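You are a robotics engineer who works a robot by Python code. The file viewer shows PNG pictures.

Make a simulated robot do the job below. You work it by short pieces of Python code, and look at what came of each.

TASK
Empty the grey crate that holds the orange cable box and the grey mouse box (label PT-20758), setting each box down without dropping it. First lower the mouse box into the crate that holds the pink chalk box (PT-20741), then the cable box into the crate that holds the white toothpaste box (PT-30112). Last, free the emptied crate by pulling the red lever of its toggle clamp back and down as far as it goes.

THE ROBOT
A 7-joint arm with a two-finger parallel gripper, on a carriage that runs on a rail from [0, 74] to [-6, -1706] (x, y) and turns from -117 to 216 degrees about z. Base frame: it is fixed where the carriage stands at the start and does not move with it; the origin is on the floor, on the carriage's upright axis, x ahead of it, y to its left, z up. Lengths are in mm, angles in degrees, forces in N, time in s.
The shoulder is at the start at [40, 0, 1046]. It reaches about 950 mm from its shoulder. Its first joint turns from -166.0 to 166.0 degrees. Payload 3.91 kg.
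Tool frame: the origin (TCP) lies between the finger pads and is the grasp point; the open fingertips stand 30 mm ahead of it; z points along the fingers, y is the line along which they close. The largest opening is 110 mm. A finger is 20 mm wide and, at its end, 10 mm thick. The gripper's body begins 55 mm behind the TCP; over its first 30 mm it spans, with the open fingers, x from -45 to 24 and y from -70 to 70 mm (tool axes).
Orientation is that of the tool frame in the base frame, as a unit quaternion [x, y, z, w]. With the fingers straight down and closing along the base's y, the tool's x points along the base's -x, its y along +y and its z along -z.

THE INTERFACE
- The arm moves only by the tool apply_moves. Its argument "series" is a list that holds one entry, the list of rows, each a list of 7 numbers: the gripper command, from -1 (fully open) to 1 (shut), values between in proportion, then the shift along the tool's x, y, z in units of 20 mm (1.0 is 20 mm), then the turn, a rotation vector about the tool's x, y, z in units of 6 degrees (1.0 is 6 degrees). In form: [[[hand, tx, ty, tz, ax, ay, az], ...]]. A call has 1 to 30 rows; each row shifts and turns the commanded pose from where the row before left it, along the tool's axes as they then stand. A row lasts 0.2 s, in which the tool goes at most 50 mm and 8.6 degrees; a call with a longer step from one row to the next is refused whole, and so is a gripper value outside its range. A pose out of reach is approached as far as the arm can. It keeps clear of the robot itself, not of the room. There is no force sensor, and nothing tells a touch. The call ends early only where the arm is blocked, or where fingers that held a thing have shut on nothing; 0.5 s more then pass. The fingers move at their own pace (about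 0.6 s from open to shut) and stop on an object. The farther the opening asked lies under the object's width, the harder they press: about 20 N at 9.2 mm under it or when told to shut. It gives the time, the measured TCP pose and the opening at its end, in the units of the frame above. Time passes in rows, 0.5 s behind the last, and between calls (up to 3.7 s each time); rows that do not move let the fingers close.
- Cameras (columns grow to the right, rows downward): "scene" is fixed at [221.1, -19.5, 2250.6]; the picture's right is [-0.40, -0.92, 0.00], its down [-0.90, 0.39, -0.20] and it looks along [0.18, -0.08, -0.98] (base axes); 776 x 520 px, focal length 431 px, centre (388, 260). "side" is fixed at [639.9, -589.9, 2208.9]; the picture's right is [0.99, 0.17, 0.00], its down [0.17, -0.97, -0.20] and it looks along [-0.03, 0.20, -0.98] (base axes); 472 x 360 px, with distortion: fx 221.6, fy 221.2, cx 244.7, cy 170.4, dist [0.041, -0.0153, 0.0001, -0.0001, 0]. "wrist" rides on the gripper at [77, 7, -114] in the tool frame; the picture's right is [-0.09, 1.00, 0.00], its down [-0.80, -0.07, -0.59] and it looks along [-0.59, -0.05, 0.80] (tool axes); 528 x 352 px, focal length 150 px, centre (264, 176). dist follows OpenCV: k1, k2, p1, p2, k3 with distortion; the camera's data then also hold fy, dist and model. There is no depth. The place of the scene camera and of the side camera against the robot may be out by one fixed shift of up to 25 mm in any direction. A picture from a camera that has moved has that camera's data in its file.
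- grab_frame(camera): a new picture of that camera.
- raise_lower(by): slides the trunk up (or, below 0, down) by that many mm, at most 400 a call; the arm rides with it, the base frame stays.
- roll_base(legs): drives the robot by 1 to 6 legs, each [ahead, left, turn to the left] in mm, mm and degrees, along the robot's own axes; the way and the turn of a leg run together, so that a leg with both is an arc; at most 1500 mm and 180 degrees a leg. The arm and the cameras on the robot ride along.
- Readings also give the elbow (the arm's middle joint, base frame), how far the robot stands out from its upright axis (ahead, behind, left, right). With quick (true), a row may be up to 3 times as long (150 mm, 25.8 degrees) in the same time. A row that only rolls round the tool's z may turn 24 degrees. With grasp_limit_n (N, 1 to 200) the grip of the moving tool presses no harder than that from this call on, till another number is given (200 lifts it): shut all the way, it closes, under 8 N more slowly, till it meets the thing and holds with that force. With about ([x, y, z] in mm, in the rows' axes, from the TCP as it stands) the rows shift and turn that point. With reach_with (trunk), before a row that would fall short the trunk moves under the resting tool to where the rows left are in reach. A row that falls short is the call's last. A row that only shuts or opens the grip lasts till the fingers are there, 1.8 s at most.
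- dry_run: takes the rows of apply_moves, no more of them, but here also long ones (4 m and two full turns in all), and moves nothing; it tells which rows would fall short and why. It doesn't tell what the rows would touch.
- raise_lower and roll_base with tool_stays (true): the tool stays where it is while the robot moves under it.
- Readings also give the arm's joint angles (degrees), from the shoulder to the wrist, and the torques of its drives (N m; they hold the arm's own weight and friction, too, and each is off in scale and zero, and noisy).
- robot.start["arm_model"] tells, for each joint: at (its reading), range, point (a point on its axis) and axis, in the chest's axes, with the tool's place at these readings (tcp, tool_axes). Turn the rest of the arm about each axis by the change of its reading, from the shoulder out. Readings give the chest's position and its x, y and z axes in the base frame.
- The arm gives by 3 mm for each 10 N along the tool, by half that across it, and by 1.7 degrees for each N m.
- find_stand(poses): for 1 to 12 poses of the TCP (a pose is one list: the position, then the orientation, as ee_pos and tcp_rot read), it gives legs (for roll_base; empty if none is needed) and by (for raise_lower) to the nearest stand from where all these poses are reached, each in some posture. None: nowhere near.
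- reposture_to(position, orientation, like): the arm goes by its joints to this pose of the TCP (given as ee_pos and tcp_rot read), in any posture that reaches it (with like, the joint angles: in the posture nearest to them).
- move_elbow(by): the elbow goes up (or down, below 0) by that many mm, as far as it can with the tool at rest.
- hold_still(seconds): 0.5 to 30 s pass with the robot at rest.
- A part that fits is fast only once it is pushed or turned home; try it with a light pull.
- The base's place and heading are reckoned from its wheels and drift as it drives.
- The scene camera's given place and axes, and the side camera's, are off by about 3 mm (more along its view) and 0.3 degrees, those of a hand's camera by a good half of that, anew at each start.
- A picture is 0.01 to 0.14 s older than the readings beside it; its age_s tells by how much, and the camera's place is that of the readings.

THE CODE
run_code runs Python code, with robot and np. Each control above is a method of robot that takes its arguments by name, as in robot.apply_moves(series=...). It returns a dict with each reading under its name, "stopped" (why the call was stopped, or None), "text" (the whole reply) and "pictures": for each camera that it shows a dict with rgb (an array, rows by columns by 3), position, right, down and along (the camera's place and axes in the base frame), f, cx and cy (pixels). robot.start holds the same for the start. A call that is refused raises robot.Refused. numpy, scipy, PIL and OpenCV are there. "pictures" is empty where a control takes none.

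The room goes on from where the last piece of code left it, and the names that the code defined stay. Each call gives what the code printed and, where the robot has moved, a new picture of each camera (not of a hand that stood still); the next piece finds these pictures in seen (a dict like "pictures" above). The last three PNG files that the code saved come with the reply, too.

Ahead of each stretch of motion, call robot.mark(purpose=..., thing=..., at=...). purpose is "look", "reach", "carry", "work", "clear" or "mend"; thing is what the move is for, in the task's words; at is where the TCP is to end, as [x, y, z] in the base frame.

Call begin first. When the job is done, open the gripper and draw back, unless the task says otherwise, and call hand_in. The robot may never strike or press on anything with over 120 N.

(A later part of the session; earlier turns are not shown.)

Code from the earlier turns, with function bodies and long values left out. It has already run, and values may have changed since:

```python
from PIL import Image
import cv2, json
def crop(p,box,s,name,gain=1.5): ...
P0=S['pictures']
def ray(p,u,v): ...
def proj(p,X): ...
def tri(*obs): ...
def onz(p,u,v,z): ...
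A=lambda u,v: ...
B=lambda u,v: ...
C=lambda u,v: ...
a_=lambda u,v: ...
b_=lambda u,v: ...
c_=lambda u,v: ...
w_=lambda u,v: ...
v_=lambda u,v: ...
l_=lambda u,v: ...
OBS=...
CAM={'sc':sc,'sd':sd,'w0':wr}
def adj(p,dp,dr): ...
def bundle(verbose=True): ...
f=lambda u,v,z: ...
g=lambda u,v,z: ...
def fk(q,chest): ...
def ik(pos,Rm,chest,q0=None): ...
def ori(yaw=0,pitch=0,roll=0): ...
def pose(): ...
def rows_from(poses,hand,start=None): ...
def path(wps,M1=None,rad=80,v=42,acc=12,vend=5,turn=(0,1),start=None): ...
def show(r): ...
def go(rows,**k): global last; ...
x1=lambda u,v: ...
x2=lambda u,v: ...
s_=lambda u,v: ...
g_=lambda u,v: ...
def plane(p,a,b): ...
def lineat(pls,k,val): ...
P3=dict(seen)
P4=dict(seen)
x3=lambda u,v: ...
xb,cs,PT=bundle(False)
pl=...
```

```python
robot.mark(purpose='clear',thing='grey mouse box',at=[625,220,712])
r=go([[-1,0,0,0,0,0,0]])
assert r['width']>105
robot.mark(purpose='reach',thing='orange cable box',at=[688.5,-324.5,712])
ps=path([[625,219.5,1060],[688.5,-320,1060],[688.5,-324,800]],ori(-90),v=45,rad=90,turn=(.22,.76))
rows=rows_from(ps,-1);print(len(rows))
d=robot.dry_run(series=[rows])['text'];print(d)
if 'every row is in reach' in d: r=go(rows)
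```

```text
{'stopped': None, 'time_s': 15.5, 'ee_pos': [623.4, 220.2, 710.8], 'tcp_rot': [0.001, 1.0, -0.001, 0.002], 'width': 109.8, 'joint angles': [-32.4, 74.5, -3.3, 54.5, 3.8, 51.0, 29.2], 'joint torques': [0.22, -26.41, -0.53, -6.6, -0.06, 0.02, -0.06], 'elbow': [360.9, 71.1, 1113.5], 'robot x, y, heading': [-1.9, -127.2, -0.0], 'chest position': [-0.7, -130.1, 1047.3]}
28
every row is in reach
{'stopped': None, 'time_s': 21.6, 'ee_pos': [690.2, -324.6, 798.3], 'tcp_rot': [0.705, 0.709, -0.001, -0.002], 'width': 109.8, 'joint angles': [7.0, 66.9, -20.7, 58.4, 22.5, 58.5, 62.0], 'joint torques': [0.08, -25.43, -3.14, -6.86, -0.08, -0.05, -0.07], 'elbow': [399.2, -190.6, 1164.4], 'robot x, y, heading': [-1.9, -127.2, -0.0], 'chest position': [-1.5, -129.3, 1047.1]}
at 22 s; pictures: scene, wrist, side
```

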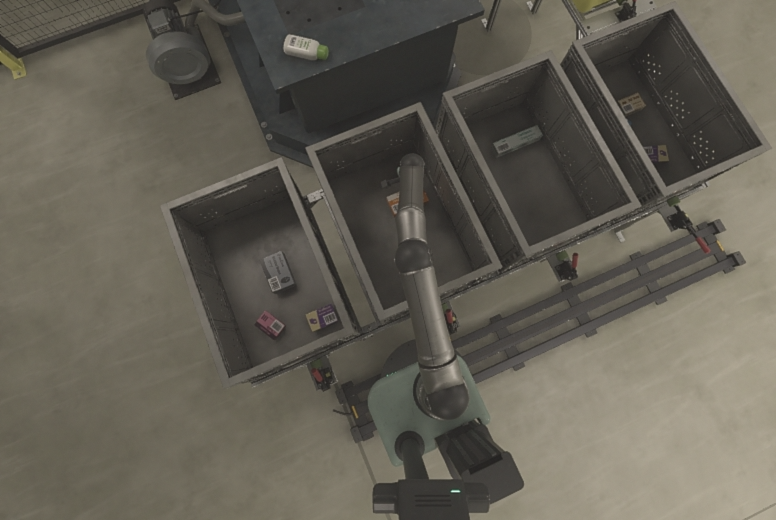

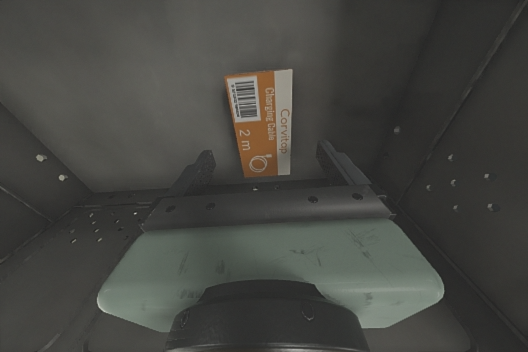

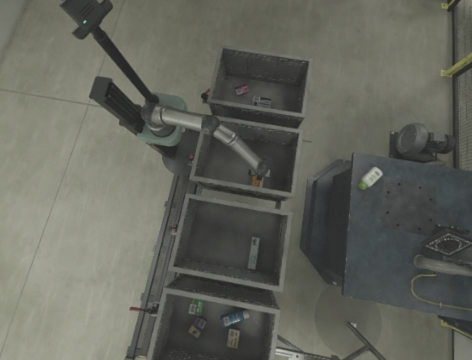

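```python
P5=dict(seen);CAM['w5']=P5['wrist']
crop(P5['wrist'],(190,40,350,200),7,'a.png',1.8)
```

```text
at 22 s; pictures: a.png
```

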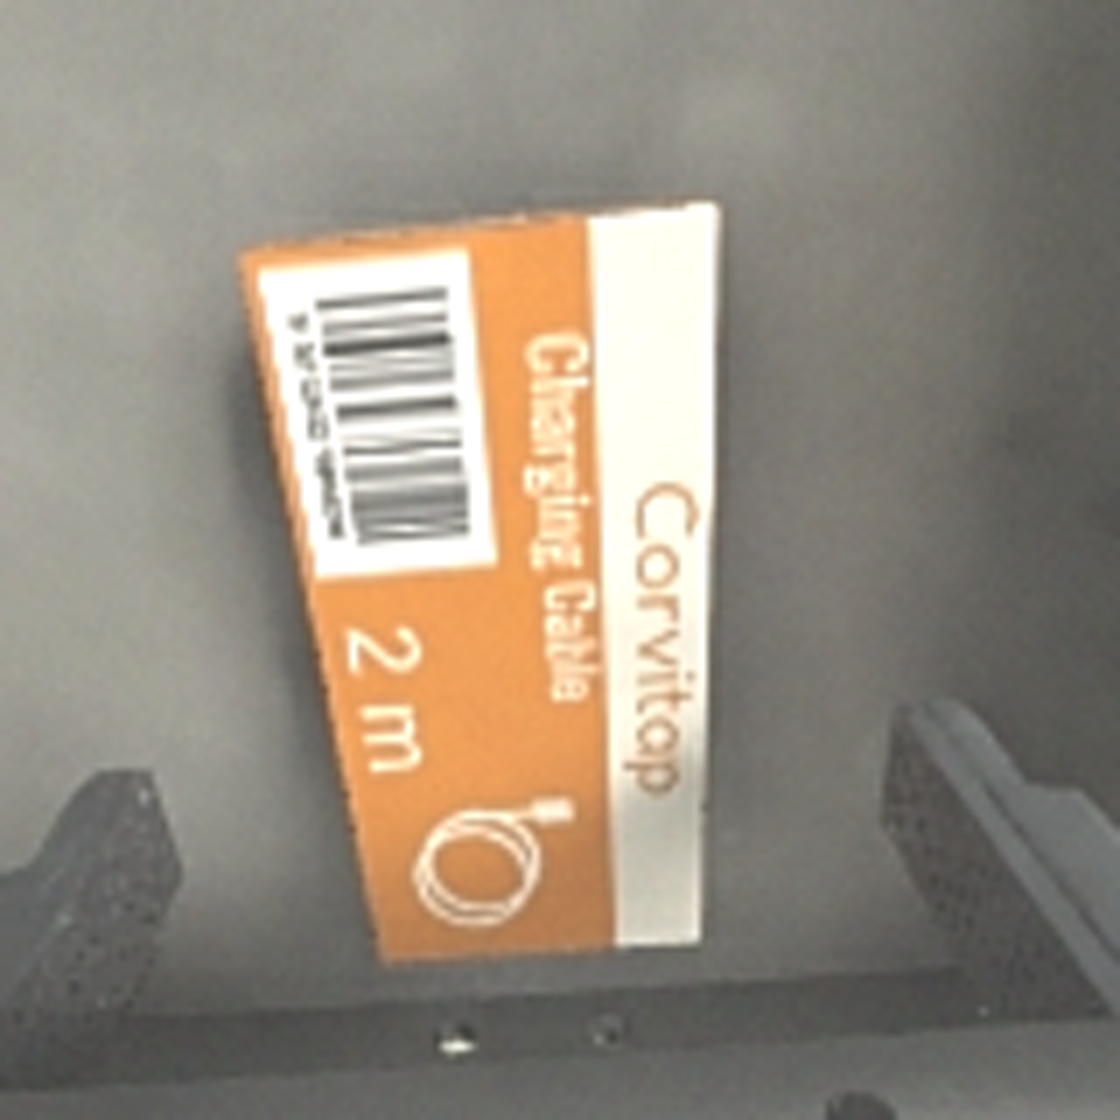

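```python
x5=lambda u,v:('w5',190+u/7,40+v/7)
OBS['c_fl'].append(x5(721,201));OBS['c_nl'].append(x5(238,251));OBS['c_fr'].append(x5(700,943))
xb,cs,PT=bundle(False);print(xb[:22].round(2),PT['c_fl'],PT['c_nl'],PT['c_fr'])
c=np.array([onz(cs['w5'],*x5(*q)[1:],713) for q in[(721,201),(238,251),(383,966),(700,943)]]);print(c,c.mean(0))
pl=[plane(cs['w5'],x5(130,1020)[1:],x5(960,968)[1:]),plane(cs['w1'],x1(660,315)[1:],x1(745,600)[1:])]
print(lineat(pl,0,650),[onz(cs['w5'],*x5(545,994)[1:],z) for z in(672,677,682)])
```

```text
[  6.96 -12.13   2.7    0.37  -1.45  -0.59  -0.26   0.33  -0.    -0.08
   0.93   0.72   0.13  -0.15   0.14  -0.22  -0.08  -0.11  -0.1   -0.13
   0.04 966.59] [ 726.66501366 -253.21391405  718.53179292] [ 651.35544001 -253.0915759   713.87921943] [ 726.59414593 -394.48764973  714.87367934]
[[ 727.4 -253.2  713. ]
 [ 651.3 -253.2  713. ]
 [ 651.3 -396.4  713. ]
 [ 726.7 -395.7  713. ]] [ 689.175 -324.625  713.   ]
[-440.6  672.5] [array([ 687.6, -441. ,  672. ]), array([ 687.8, -437. ,  677. ]), array([ 688., -433.,  682.])]
at 22 s; pictures: none, as the robot has not moved
```

```python
rows=rows_from(path([[689,-324.5,765],[689,-324.5,711.5]],ori(-90),v=28,rad=20,turn=(0,.5)),-1)+[[1,0,0,0,0,0,0]]
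r=go(rows)
```

```text
{'stopped': None, 'time_s': 24.1, 'ee_pos': [689.5, -324.9, 711.8], 'tcp_rot': [0.708, 0.706, 0.0, 0.001], 'width': 73.4, 'joint angles': [8.0, 75.6, -19.3, 55.0, 23.7, 52.6, 62.4], 'joint torques': [-0.02, -26.21, -2.81, -6.38, -0.04, 0.14, -0.06], 'elbow': [409.3, -193.6, 1107.7], 'robot x, y, heading': [-1.9, -127.2, -0.0], 'chest position': [-1.4, -129.3, 1047.0]}
at 24 s; pictures: scene, wrist, side
```

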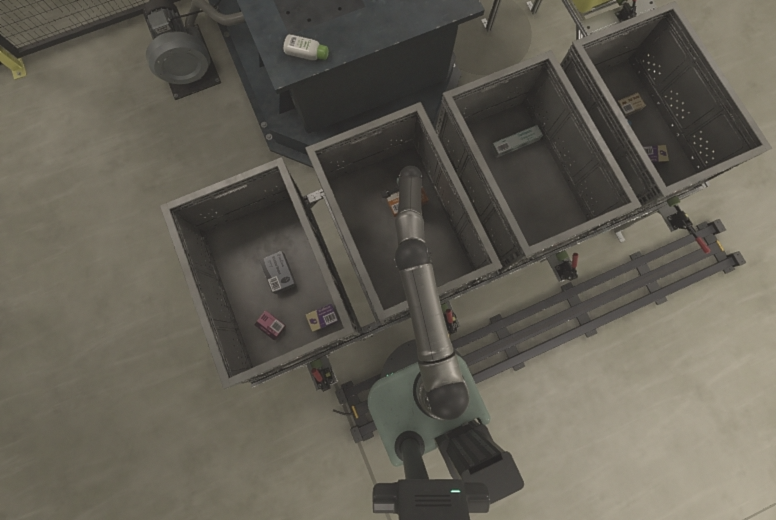

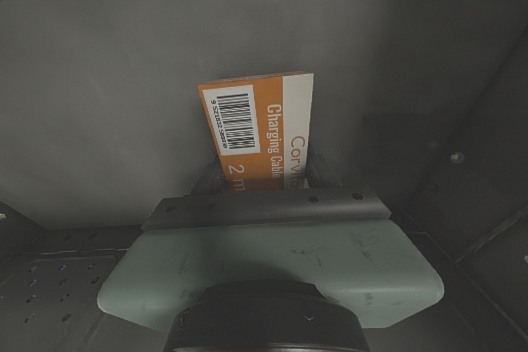

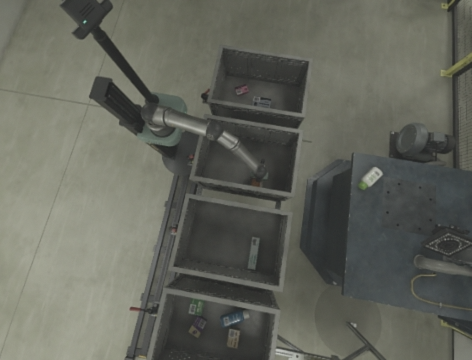

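```python
P6=dict(seen)
def ony(p,u,v,y):
    o,d=ray(p,u,v);return (o+d*(y-o[1])/d[1]).round(1)
k4=lambda u,v:(650+u/14,185+v/14)
s2=cs['sc'];d2=cs['sd']
print('screws4',onz(s2,*k4(280,460),669),onz(s2,*k4(345,583),669))
print('end4',tri((s2,*k4(812,938)),(d2,120+42/4,30+1115/4)),'start4',tri((s2,*k4(675,745)),(d2,120+82/4,30+1117/4)))
y4=onz(s2,*k4(280,460),669)[1]-21
print('pivot4',ony(s2,*k4(485,585),y4+10),'h0',ony(s2,*k4(675,745),y4),'h1',ony(s2,*k4(812,938),y4),'pad',ony(s2,*k4(330,228),y4))
y3=-758.3
for nm,q,dy in[('pivot',(283,229),10),('link',(250,266),10),('h0',(211,303),0),('h1',(163,378),0),('pad',(388,417),0)]:
    print(nm,ony(cs['w0'],q[0]/6,q[1]/6,y3+dy))
crop(P0['wrist'],(15,25,95,85),16,'a.png',2.2)
crop(P6['scene'],(350,290,520,480),6,'b.png',1.6)
crop(P6['side'],(120,70,230,200),9,'c.png',1.6)
for by in(-600,-680,-760):
  q=None
  for pos,pit in[([560,-740,712],0),([200,-272,1000],-10),([232,-272,775],-15),([170,-272,800],-25),([75,-272,715],-30),([75,-272,715],-60)]:
    ch=np.array([0,by,1046.]);q,e=ik(np.array(pos),ori(0,pit),ch,q);pts=fk(q,ch)[2]
    print(by,pos,pit,q.round(),round(e,1),pts[3].round(),pts[5].round())
```

```text
screws4 [  229.4 -1224.    669. ] [  192.2 -1222.2   669. ]
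end4 (array([   61.1, -1244.1,   723.8]), [1.1, 1.1]) start4 (array([  120.4, -1237.2,   725.2]), [0.6, 0.6])
pivot4 [  177.3 -1235.    697.6] h0 [  120.1 -1245.    714.6] h1 [   61.6 -1245.    721.4] pad [  280.3 -1245.    702.6]
pivot [ 178.8 -748.3  697.4]
link [ 196.8 -748.3  727.6]
h0 [ 212.7 -758.3  750.3]
h1 [ 245.1 -758.3  796.6]
pad [ 263.4 -758.3  703.7]
-600 [560, -740, 712] 0 [ 15.  57.   0.  96.  -0.  27. -15.] 0.0 [ 368. -689. 1220.] [ 560. -740.  917.]
-600 [200, -272, 1000] -10 [-67.   4.   3. 130. -14.  44.  79.] 0.0 [  64. -541. 1422.] [ 164. -272. 1202.]
-600 [232, -272, 775] -15 [-70.  38.  -3. 133. -76.  13. 143.] 0.0 [ 134. -354. 1323.] [ 179. -272.  973.]
-600 [170, -272, 800] -25 [-83.  34.  -0. 138. -81.  25. 162.] 0.0 [  72. -356. 1338.] [  83. -272.  986.]
-600 [75, -272, 715] -30 [-124.   55.  -23.  132.  -63.   11.  172.] 0.0 [-132. -317. 1236.] [ -27. -272.  893.]
-600 [75, -272, 715] -60 [-136.   68.  -22.  122.  -49.   39.  172.] 0.0 [-211. -335. 1157.] [-102. -272.  818.]
-680 [560, -740, 712] 0 [ 7. 56. -0. 99.  0. 25. -7.] 0.0 [ 374. -718. 1227.] [ 560. -740.  917.]
-680 [200, -272, 1000] -10 [-72.  14.   1. 116. -13.  48.  82.] 0.0 [  79. -559. 1406.] [ 164. -272. 1202.]
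-680 [232, -272, 775] -15 [-74.  42.  -3. 120. -43.  18. 113.] 0.0 [ 121. -409. 1303.] [ 179. -272.  973.]
-680 [170, -272, 800] -25 [-85.  39.  -1. 124. -61.  28. 141.] 0.0 [  64. -414. 1318.] [  83. -272.  986.]
-680 [75, -272, 715] -30 [-100.   53.   -0.  119.  -68.   32.  165.] 0.0 [ -15. -358. 1244.] [ -27. -272.  893.]
-680 [75, -272, 715] -60 [-114.   65.   -5.  110.  -64.   58.  172.] 0.0 [-104. -349. 1171.] [-102. -272.  818.]
-760 [560, -740, 712] 0 [-2. 56. -0. 99.  1. 25.  2.] 0.0 [ 375. -746. 1228.] [ 560. -740.  917.]
-760 [200, -272, 1000] -10 [-75.  24.   1. 101. -12.  53.  83.] 0.0 [  87. -578. 1379.] [ 164. -272. 1202.]
-760 [232, -272, 775] -15 [-75.  48.  -1. 105. -31.  27. 102.] 0.0 [ 119. -464. 1274.] [ 179. -272.  973.]
-760 [170, -272, 800] -25 [-86.  45.  -1. 109. -47.  34. 126.] 0.0 [  62. -467. 1290.] [  83. -272.  986.]
-760 [75, -272, 715] -30 [-98.  57.  -1. 104. -54.  37. 147.] 0.0 [  -9. -424. 1221.] [ -27. -272.  893.]
-760 [75, -272, 715] -60 [-107.   68.   -1.   95.  -65.   65.  162.] 0.0 [ -67. -409. 1151.] [-102. -272.  818.]
at 24 s; pictures: a.png, b.png, c.png
```

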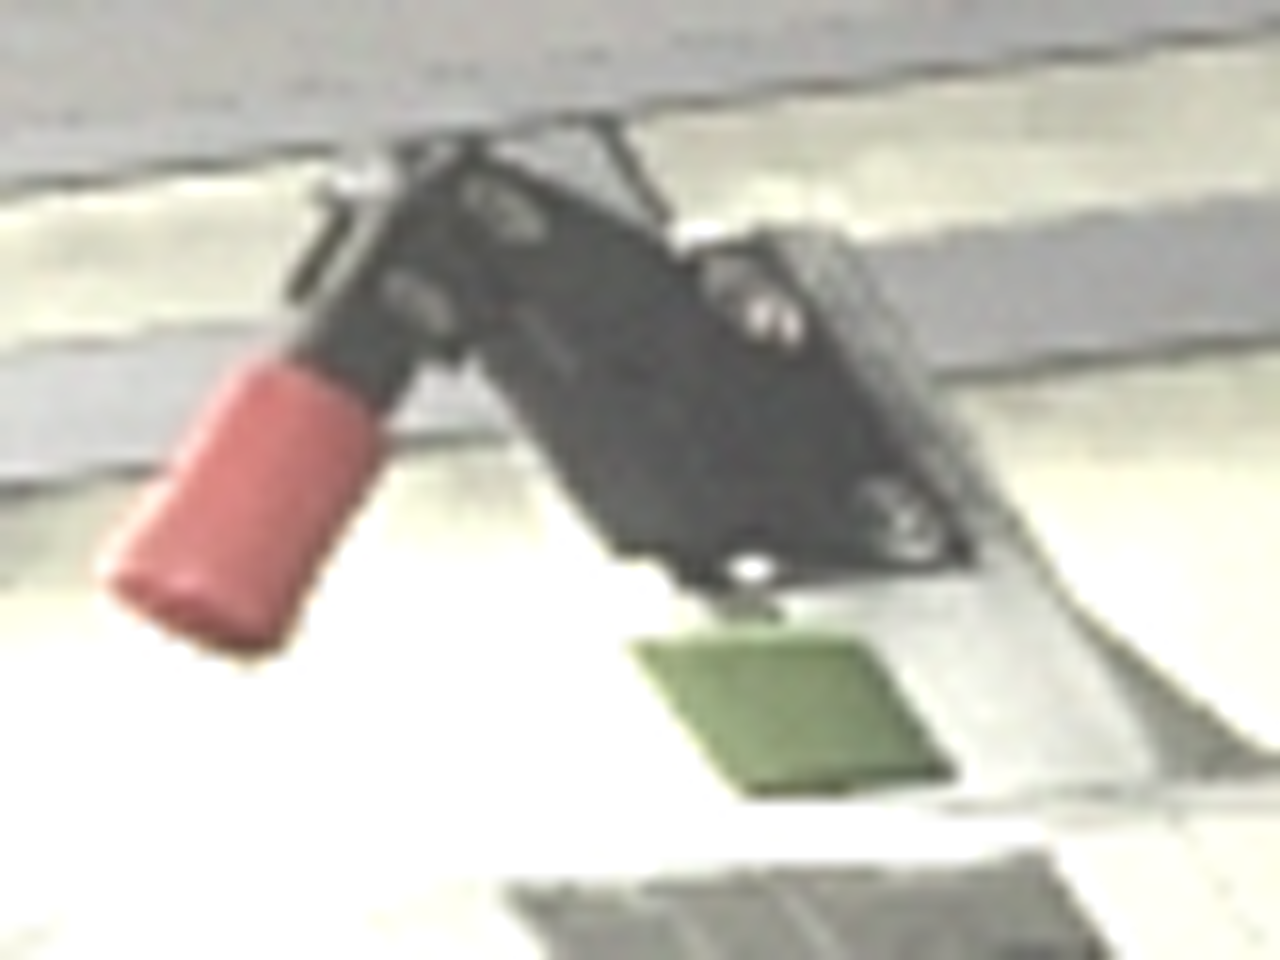

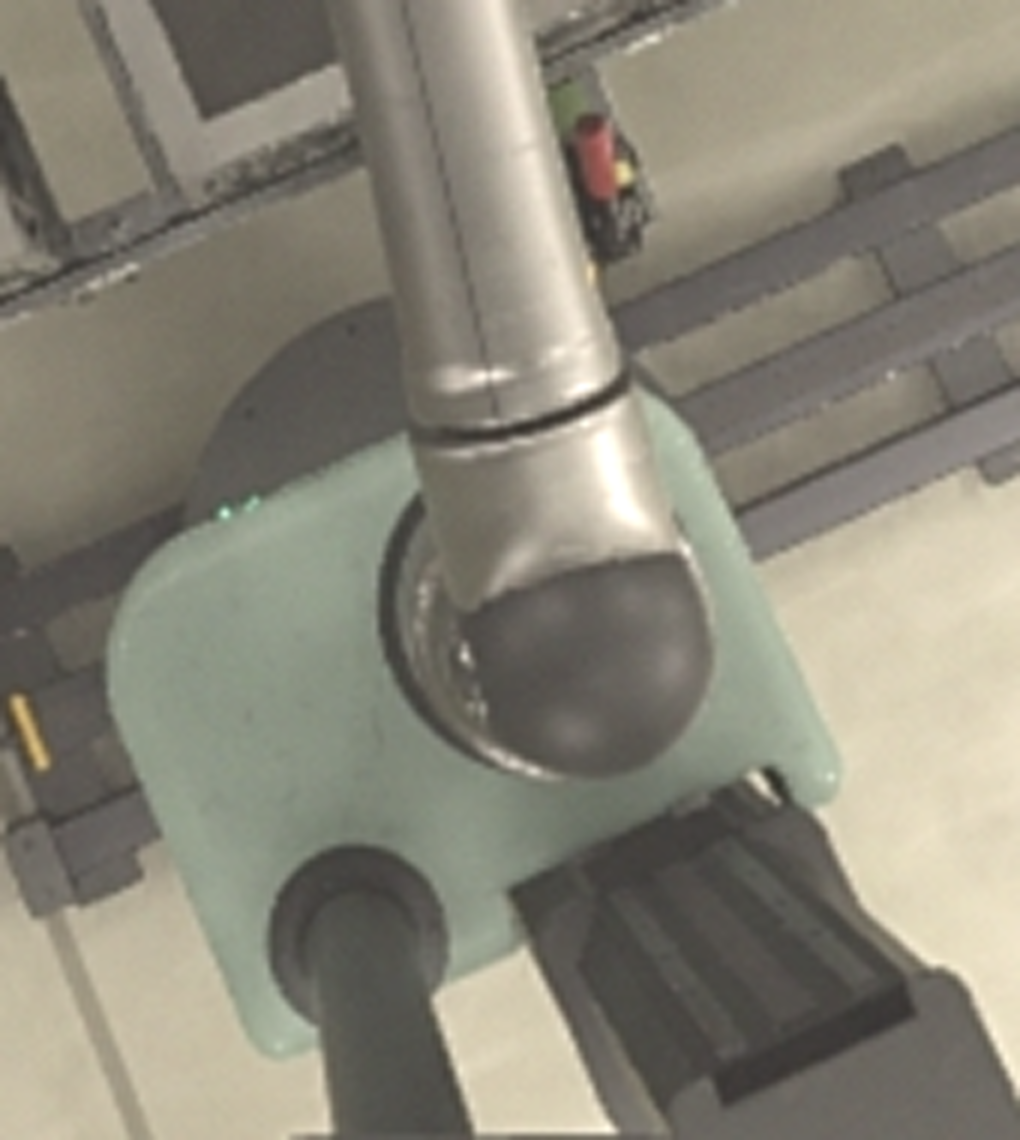

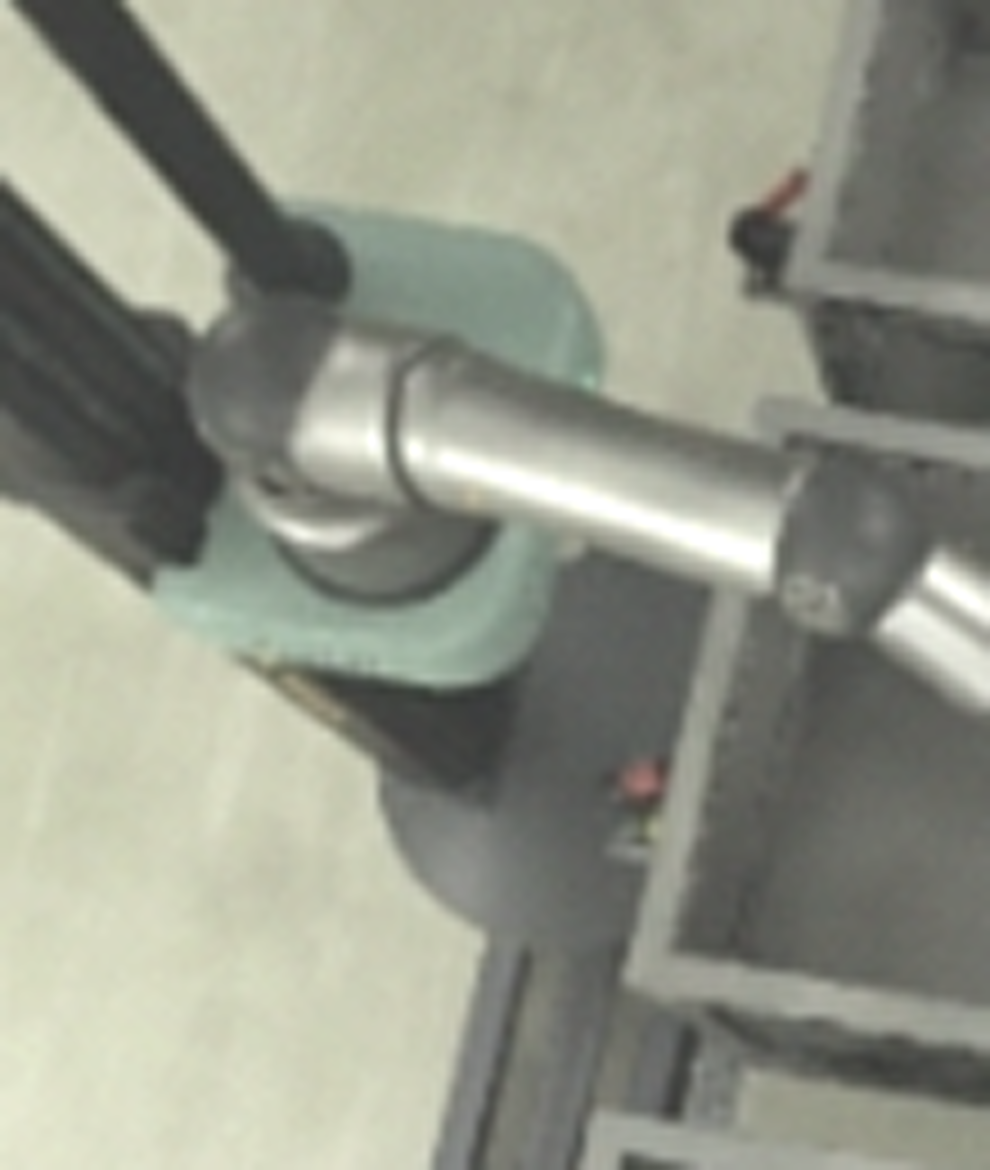

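```python
robot.mark(purpose='carry',thing='orange cable box',at=[560,-735,711])
ps=path([[640,-318,1075],[595,-470,1075]],ori(-90),v=45,rad=70,vend=10)
rows=rows_from(ps,1);print(len(rows),[p.round() for p,_ in ps[-8:]])
d=robot.dry_run(series=[rows])['text'];print(d)
assert 'every row is in reach' in d
r=go(rows)
assert r['stopped'] is None and r['width']>70 and r['ee_pos'][2]>1065
last=robot.roll_base(legs=[[0,-670,0]],tool_stays=True);show(last)
```

```text
15 [array([ 652., -320.,  983.]), array([ 646., -321., 1025.]), array([ 636., -339., 1061.]), array([ 623., -376., 1075.]), array([ 613., -410., 1075.]), array([ 605., -437., 1075.]), array([ 599., -457., 1075.]), array([ 595., -470., 1075.])]
every row is in reach
{'stopped': None, 'time_s': 27.7, 'ee_pos': [595.2, -470.1, 1074.1], 'tcp_rot': [0.708, 0.707, -0.001, 0.001], 'width': 73.4, 'joint angles': [20.1, 45.6, -24.7, 54.5, 17.5, 82.8, 50.1], 'joint torques': [-0.66, -23.18, -2.93, -7.76, -0.1, 0.02, 0.02], 'elbow': [310.4, -246.8, 1289.2], 'robot x, y, heading': [-1.9, -127.2, -0.0], 'chest position': [-1.4, -129.3, 1047.0]}
{'stopped': None, 'time_s': 41.6, 'ee_pos': [595.6, -463.4, 1075.2], 'tcp_rot': [0.708, 0.707, -0.001, 0.001], 'width': 73.4, 'joint angles': [-39.4, 44.0, -18.4, 56.0, 12.8, 81.7, 114.3], 'joint torques': [-0.19, -22.92, -2.12, -8.09, -0.07, 0.07, 0.01], 'elbow': [268.7, -618.5, 1293.2], 'robot x, y, heading': [-1.3, -790.5, 0.1], 'chest position': [-2.7, -792.9, 1045.5]}
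at 42 s; pictures: scene, wrist, side
```

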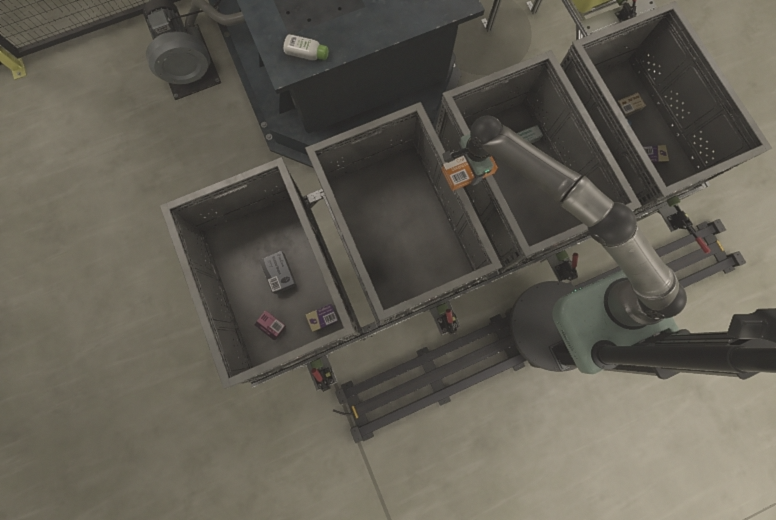

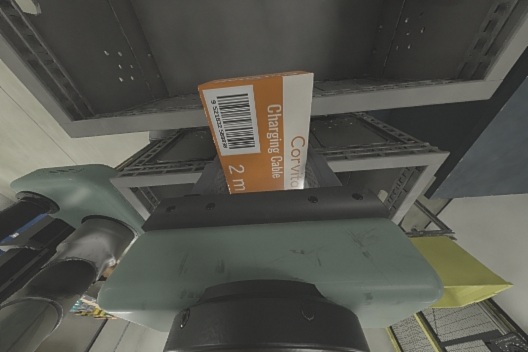

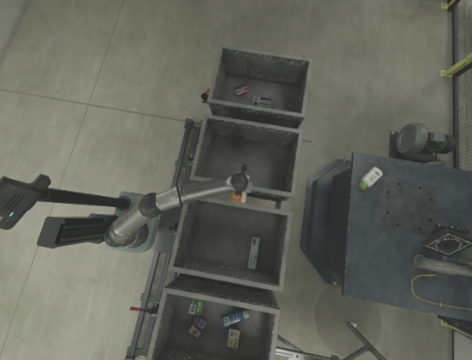

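```python
P7=dict(seen)
def wadj(p):
    M=np.array([p['right'],p['down'],p['along']]).T
    return adj(p,M@xb[15:18],xb[18:21])
def overlay(p,pts,box,s,name,gain=1.6):
    im=np.clip(p['rgb'][box[1]:box[3],box[0]:box[2]]*float(gain),0,255).astype(np.uint8)
    im=cv2.resize(im,None,fx=s,fy=s,interpolation=cv2.INTER_CUBIC)
    for X in pts:
        u=(proj(p,X)-box[:2])*s
        cv2.drawMarker(im,(int(u[0]),int(u[1])),(0,255,255),cv2.MARKER_CROSS,12,1)
    Image.fromarray(im).save(name)
overlay(wadj(P7['wrist']),[PT[n] for n in['r_c2nr','r_c2nr_i','r_c2fr','r_c3nl','r_c3nl_i','r_c3fl']],(0,40,528,280),3,'a.png')
ch=np.array(last['chest position']);q,e=ik(np.array([570,-740,711]),ori(-90),ch);pts=fk(q,ch)[2];print(q.round(),pts.round())
crop(P7['scene'],(420,285,480,345),16,'c.png',2)
```

```text
[-9. 57. -4. 96.  8. 27. 89.] [[  37. -793.  886.]
 [  37. -793. 1046.]
 [ 132. -778. 1107.]
 [ 373. -743. 1220.]
 [ 459. -738. 1134.]
 [ 570. -740.  916.]
 [ 570. -740.  846.]]
at 42 s; pictures: a.png, c.png
```

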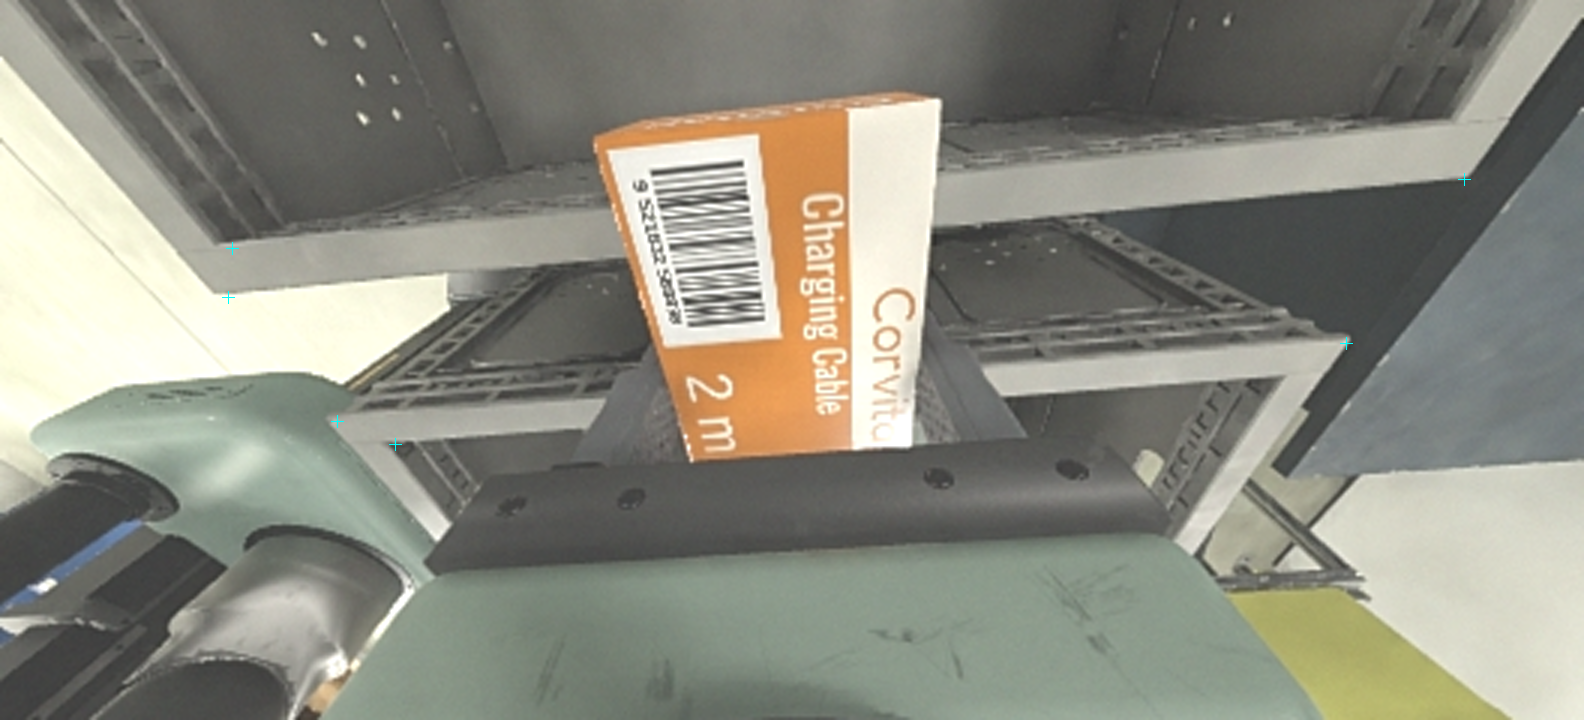

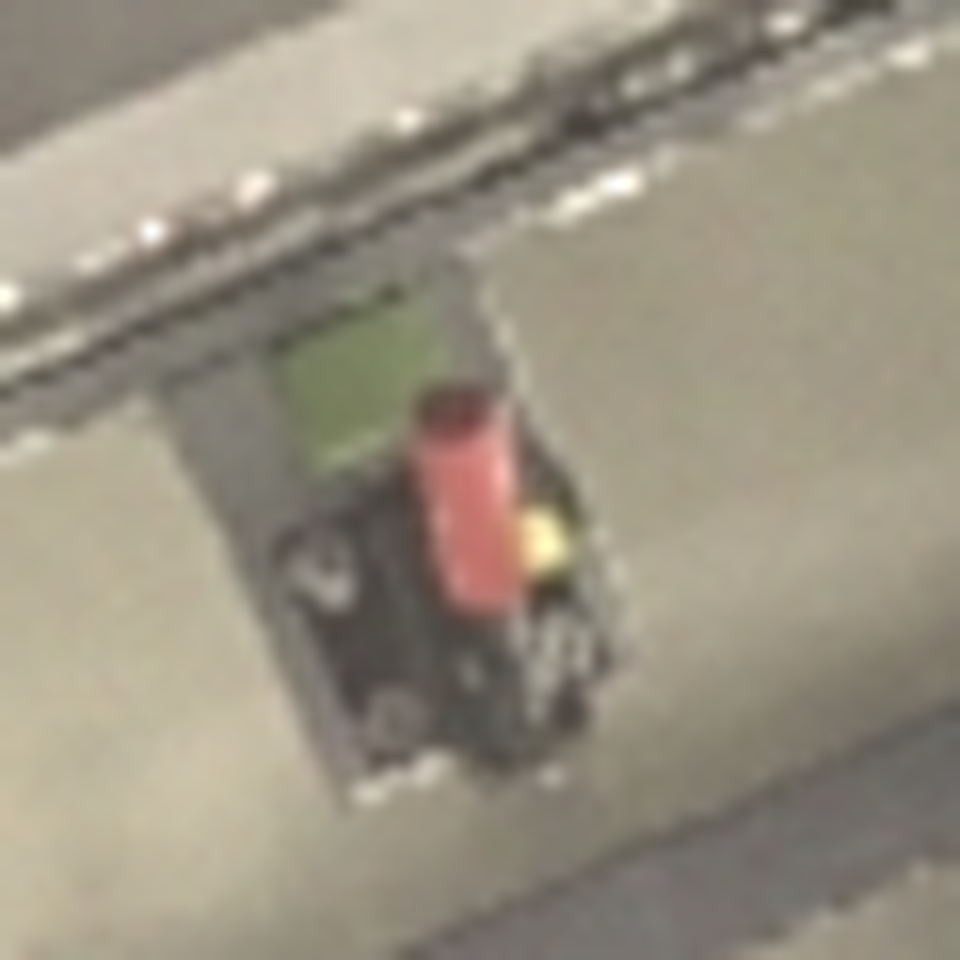

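```python
robot.mark(purpose='carry',thing='orange cable box',at=[565,-740,711])
ps=path([[565,-740,1075],[565,-740,745]],ori(-90),v=45,rad=90)
rows=rows_from(ps,1);print(len(rows))
d=robot.dry_run(series=[rows])['text'];print(d)
assert 'every row is in reach' in d
r=go(rows)
```

```text
17
every row is in reach
{'stopped': None, 'time_s': 45.4, 'ee_pos': [566.1, -739.2, 743.0], 'tcp_rot': [0.708, 0.707, -0.001, 0.001], 'width': 73.4, 'joint angles': [-15.9, 53.6, -13.3, 98.8, 21.6, 30.1, 79.2], 'joint torques': [0.29, -21.82, -2.32, -4.55, -0.07, 0.08, -0.06], 'elbow': [359.0, -709.5, 1243.3], 'robot x, y, heading': [-1.2, -790.5, 0.1], 'chest position': [-2.7, -792.9, 1045.5]}
at 45 s; pictures: scene, wrist, side
```

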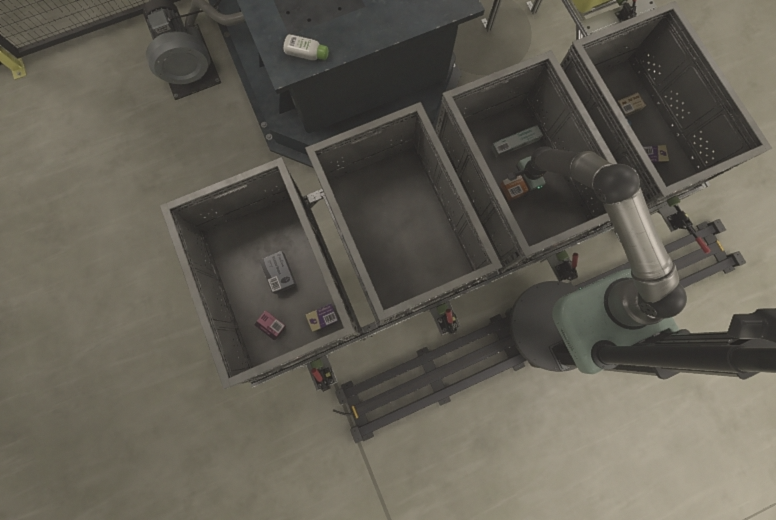

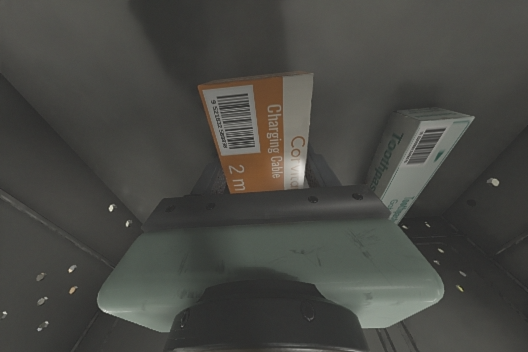

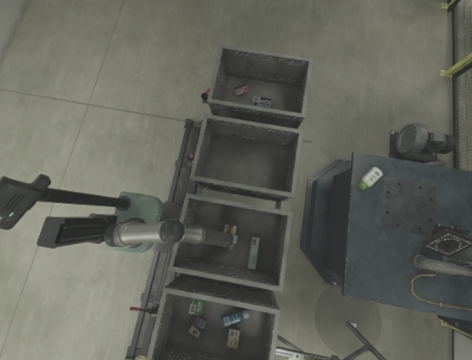

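```python
r=go(rows_from(path([[566,-739.5,709.5]],ori(-90),v=12,acc=6,vend=3),1))
```

```text
{'stopped': None, 'time_s': 46.4, 'ee_pos': [565.8, -737.5, 711.3], 'tcp_rot': [0.708, 0.707, 0.0, 0.002], 'width': 73.4, 'joint angles': [-15.0, 57.5, -12.2, 97.3, 22.5, 27.5, 78.5], 'joint torques': [-0.74, -20.48, -2.15, -3.82, -0.04, -0.02, 0.04], 'elbow': [369.2, -710.3, 1218.6], 'robot x, y, heading': [-1.3, -790.5, 0.1], 'chest position': [-2.8, -793.0, 1045.6]}
at 46 s; pictures: scene, wrist, side
```

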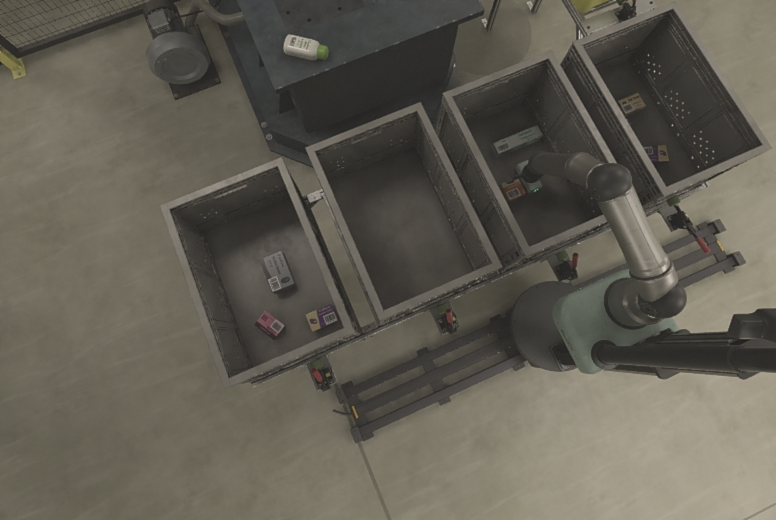

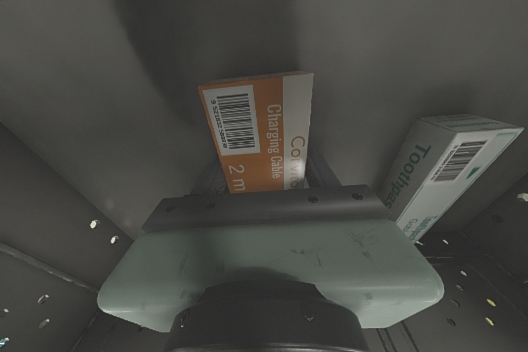

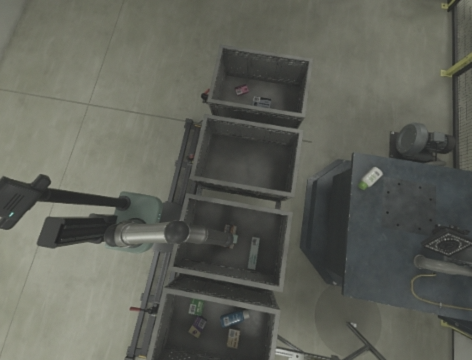

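```python
PV=np.array([178,-273,697.])
def lev(th,r=95): return PV+r*np.array([np.cos(np.radians(th)),0,np.sin(np.radians(th))])
for pe in(-35,-50,-60):
    ps=[(np.array([566,-738,1050.]),ori(-90)),(np.array([400,-450,1050.]),ori(-40,-10)),(np.array([150,-273,1040.]),ori(0,-20)),(lev(55),ori(0,-20))]+[(lev(t),ori(0,max(pe,-20-(t-55)))) for t in(70,85,100,115,130,145,160,175)]
    print(pe,robot.dry_run(series=[rows_from(ps,1)])['text'])
q=np.array(last['joint angles']);ch=np.array(last['chest position'])
mast=onz(s2,350+357/6,290+935/6,880)-[0,-130,0];print('mast',mast)
for p,M in ps:
    q,e=ik(p,M,ch,q);pts=fk(q,ch)[2]
    dm=min(np.linalg.norm((pts[1]+(pts[3]-pts[1])*t-ch-mast)[:2]) for t in np.linspace(0,1,30))
    print(p.round(),q.round(),round(e,1),round(dm))
```

```text
-35 every row is in reach
-50 every row is in reach
-60 every row is in reach
mast [-70.6 149.5 880. ]
[ 566. -738. 1050.] [-7. 24. -1. 91.  1. 64. 95.] 0.0 186
[ 400. -450. 1050.] [-45.  16.   1. 104.  -9.  53.  92.] 0.0 184
[ 150. -273. 1040.] [-85.  24.   1.  95. -23.  61.  97.] 0.0 124
[ 232. -273.  775.] [-77.  51.  -1.  99. -38.  32. 109.] 0.0 141
[ 210. -273.  786.] [-85.  51.  -1. 101. -59.  41. 134.] 0.0 124
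[ 186. -273.  792.] [-91.  55.  -1. 100. -69.  54. 148.] 0.0 107
[ 162. -273.  791.] [-96.  59.  -0.  98. -72.  65. 154.] 0.0 94
[ 138. -273.  783.] [-98.  60.   0.  96. -70.  66. 155.] 0.0 88
[ 117. -273.  770.] [-101.   62.    0.   95.  -68.   67.  155.] 0.0 81
[ 100. -273.  751.] [-102.   65.    0.   93.  -67.   67.  156.] 0.0 76
[  89. -273.  729.] [-104.   68.    0.   90.  -66.   67.  157.] 0.0 73
[  83. -273.  705.] [-104.   71.    0.   88.  -66.   67.  158.] 0.0 71
at 46 s; pictures: scene, wrist, side
```

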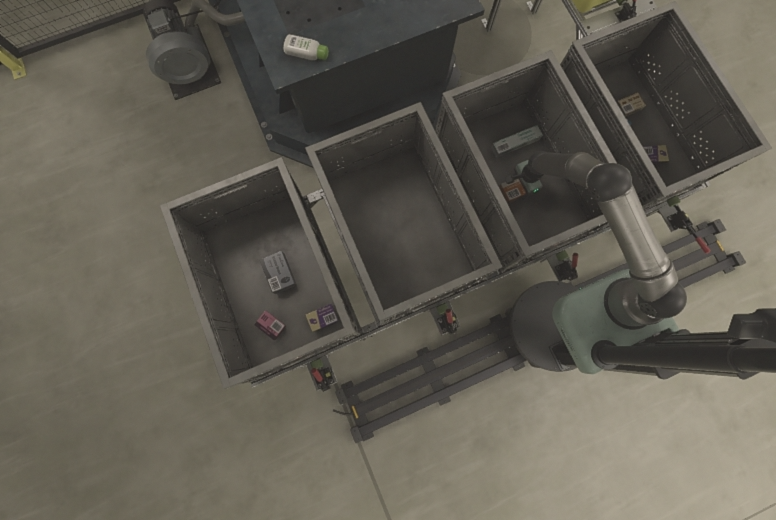

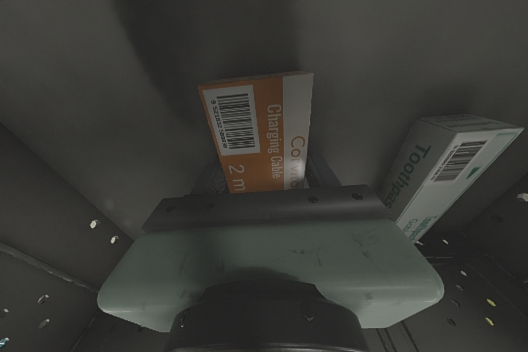

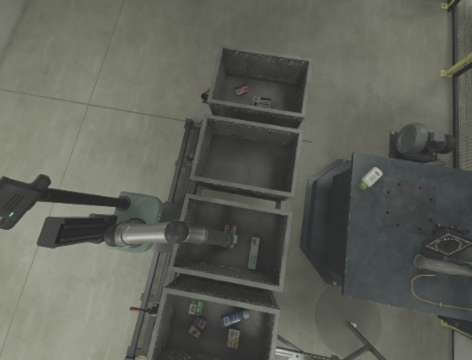

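```python
robot.mark(purpose='clear',thing='orange cable box',at=[566,-738,711])
r=go([[-1,0,0,0,0,0,0]])
assert r['width']>105
robot.mark(purpose='reach',thing='red lever of the toggle clamp',at=[232,-273,775])
p0=pose()[0]
ps=path([[p0[0]-5,p0[1],1055],[185,-280,1055],[203,-273,855]],ori(0,-20),v=45,rad=90,turn=(.22,.8))
n=len(ps);hand=[-1 if i<10 else 0 for i in range(n)]
rows=rows_from(ps,hand);print(n)
d=robot.dry_run(series=[rows])['text'];print(d)
assert 'every row is in reach' in d
r=go(rows)
```

```text
{'stopped': None, 'time_s': 47.0, 'ee_pos': [565.2, -739.8, 709.7], 'tcp_rot': [0.708, 0.706, 0.005, -0.001], 'width': 109.8, 'joint angles': [-14.4, 57.5, -11.7, 97.4, 22.7, 27.2, 78.0], 'joint torques': [0.26, -22.21, -1.79, -3.76, -0.02, -0.1, -0.05], 'elbow': [371.7, -715.4, 1219.8], 'robot x, y, heading': [-1.3, -790.5, 0.1], 'chest position': [-2.8, -792.9, 1045.5]}
28
every row is in reach
{'stopped': None, 'time_s': 53.0, 'ee_pos': [202.6, -271.5, 855.2], 'tcp_rot': [-0.002, 0.985, -0.003, 0.171], 'width': 55.2, 'joint angles': [-77.4, 41.1, 2.9, 100.8, -34.5, 40.0, 106.5], 'joint torques': [-0.15, -20.44, -0.37, -5.31, -0.36, 0.04, -0.02], 'elbow': [96.4, -521.6, 1306.0], 'robot x, y, heading': [-1.3, -790.5, 0.1], 'chest position': [-2.7, -792.9, 1045.5]}
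at 53 s; pictures: scene, wrist, side
```

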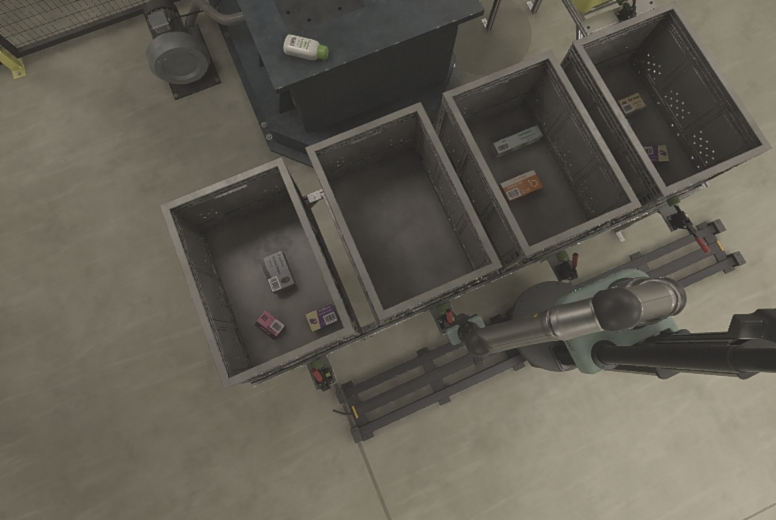

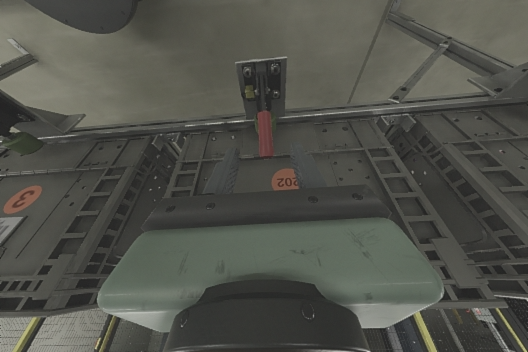

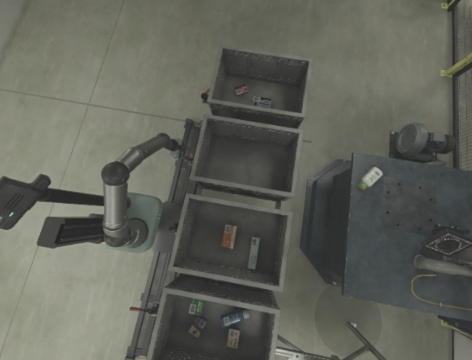

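```python
P8=dict(seen);w8=wadj(P8['wrist'])
print({n:PT[n].round(1) for n in['lev2top','screw2a','screw2b','pad2']})
overlay(w8,[PV,lev(55,63),lev(55,118),PT['screw2a'],PT['screw2b']],(210,45,320,175),10,'a.png',2.4)
crop(P8['wrist'],(0,60,160,260),6,'b.png',2.4)
crop(P8['side'],(150,120,220,180),14,'c.png',1.8)
```

```text
{'lev2top': array([ 246.6, -274.5,  790.5]), 'screw2a': array([ 230.4, -252.1,  666.9]), 'screw2b': array([ 192.2, -251.9,  669.5]), 'pad2': array([ 264.6, -269.8,  712.8])}
at 53 s; pictures: a.png, b.png, c.png
```

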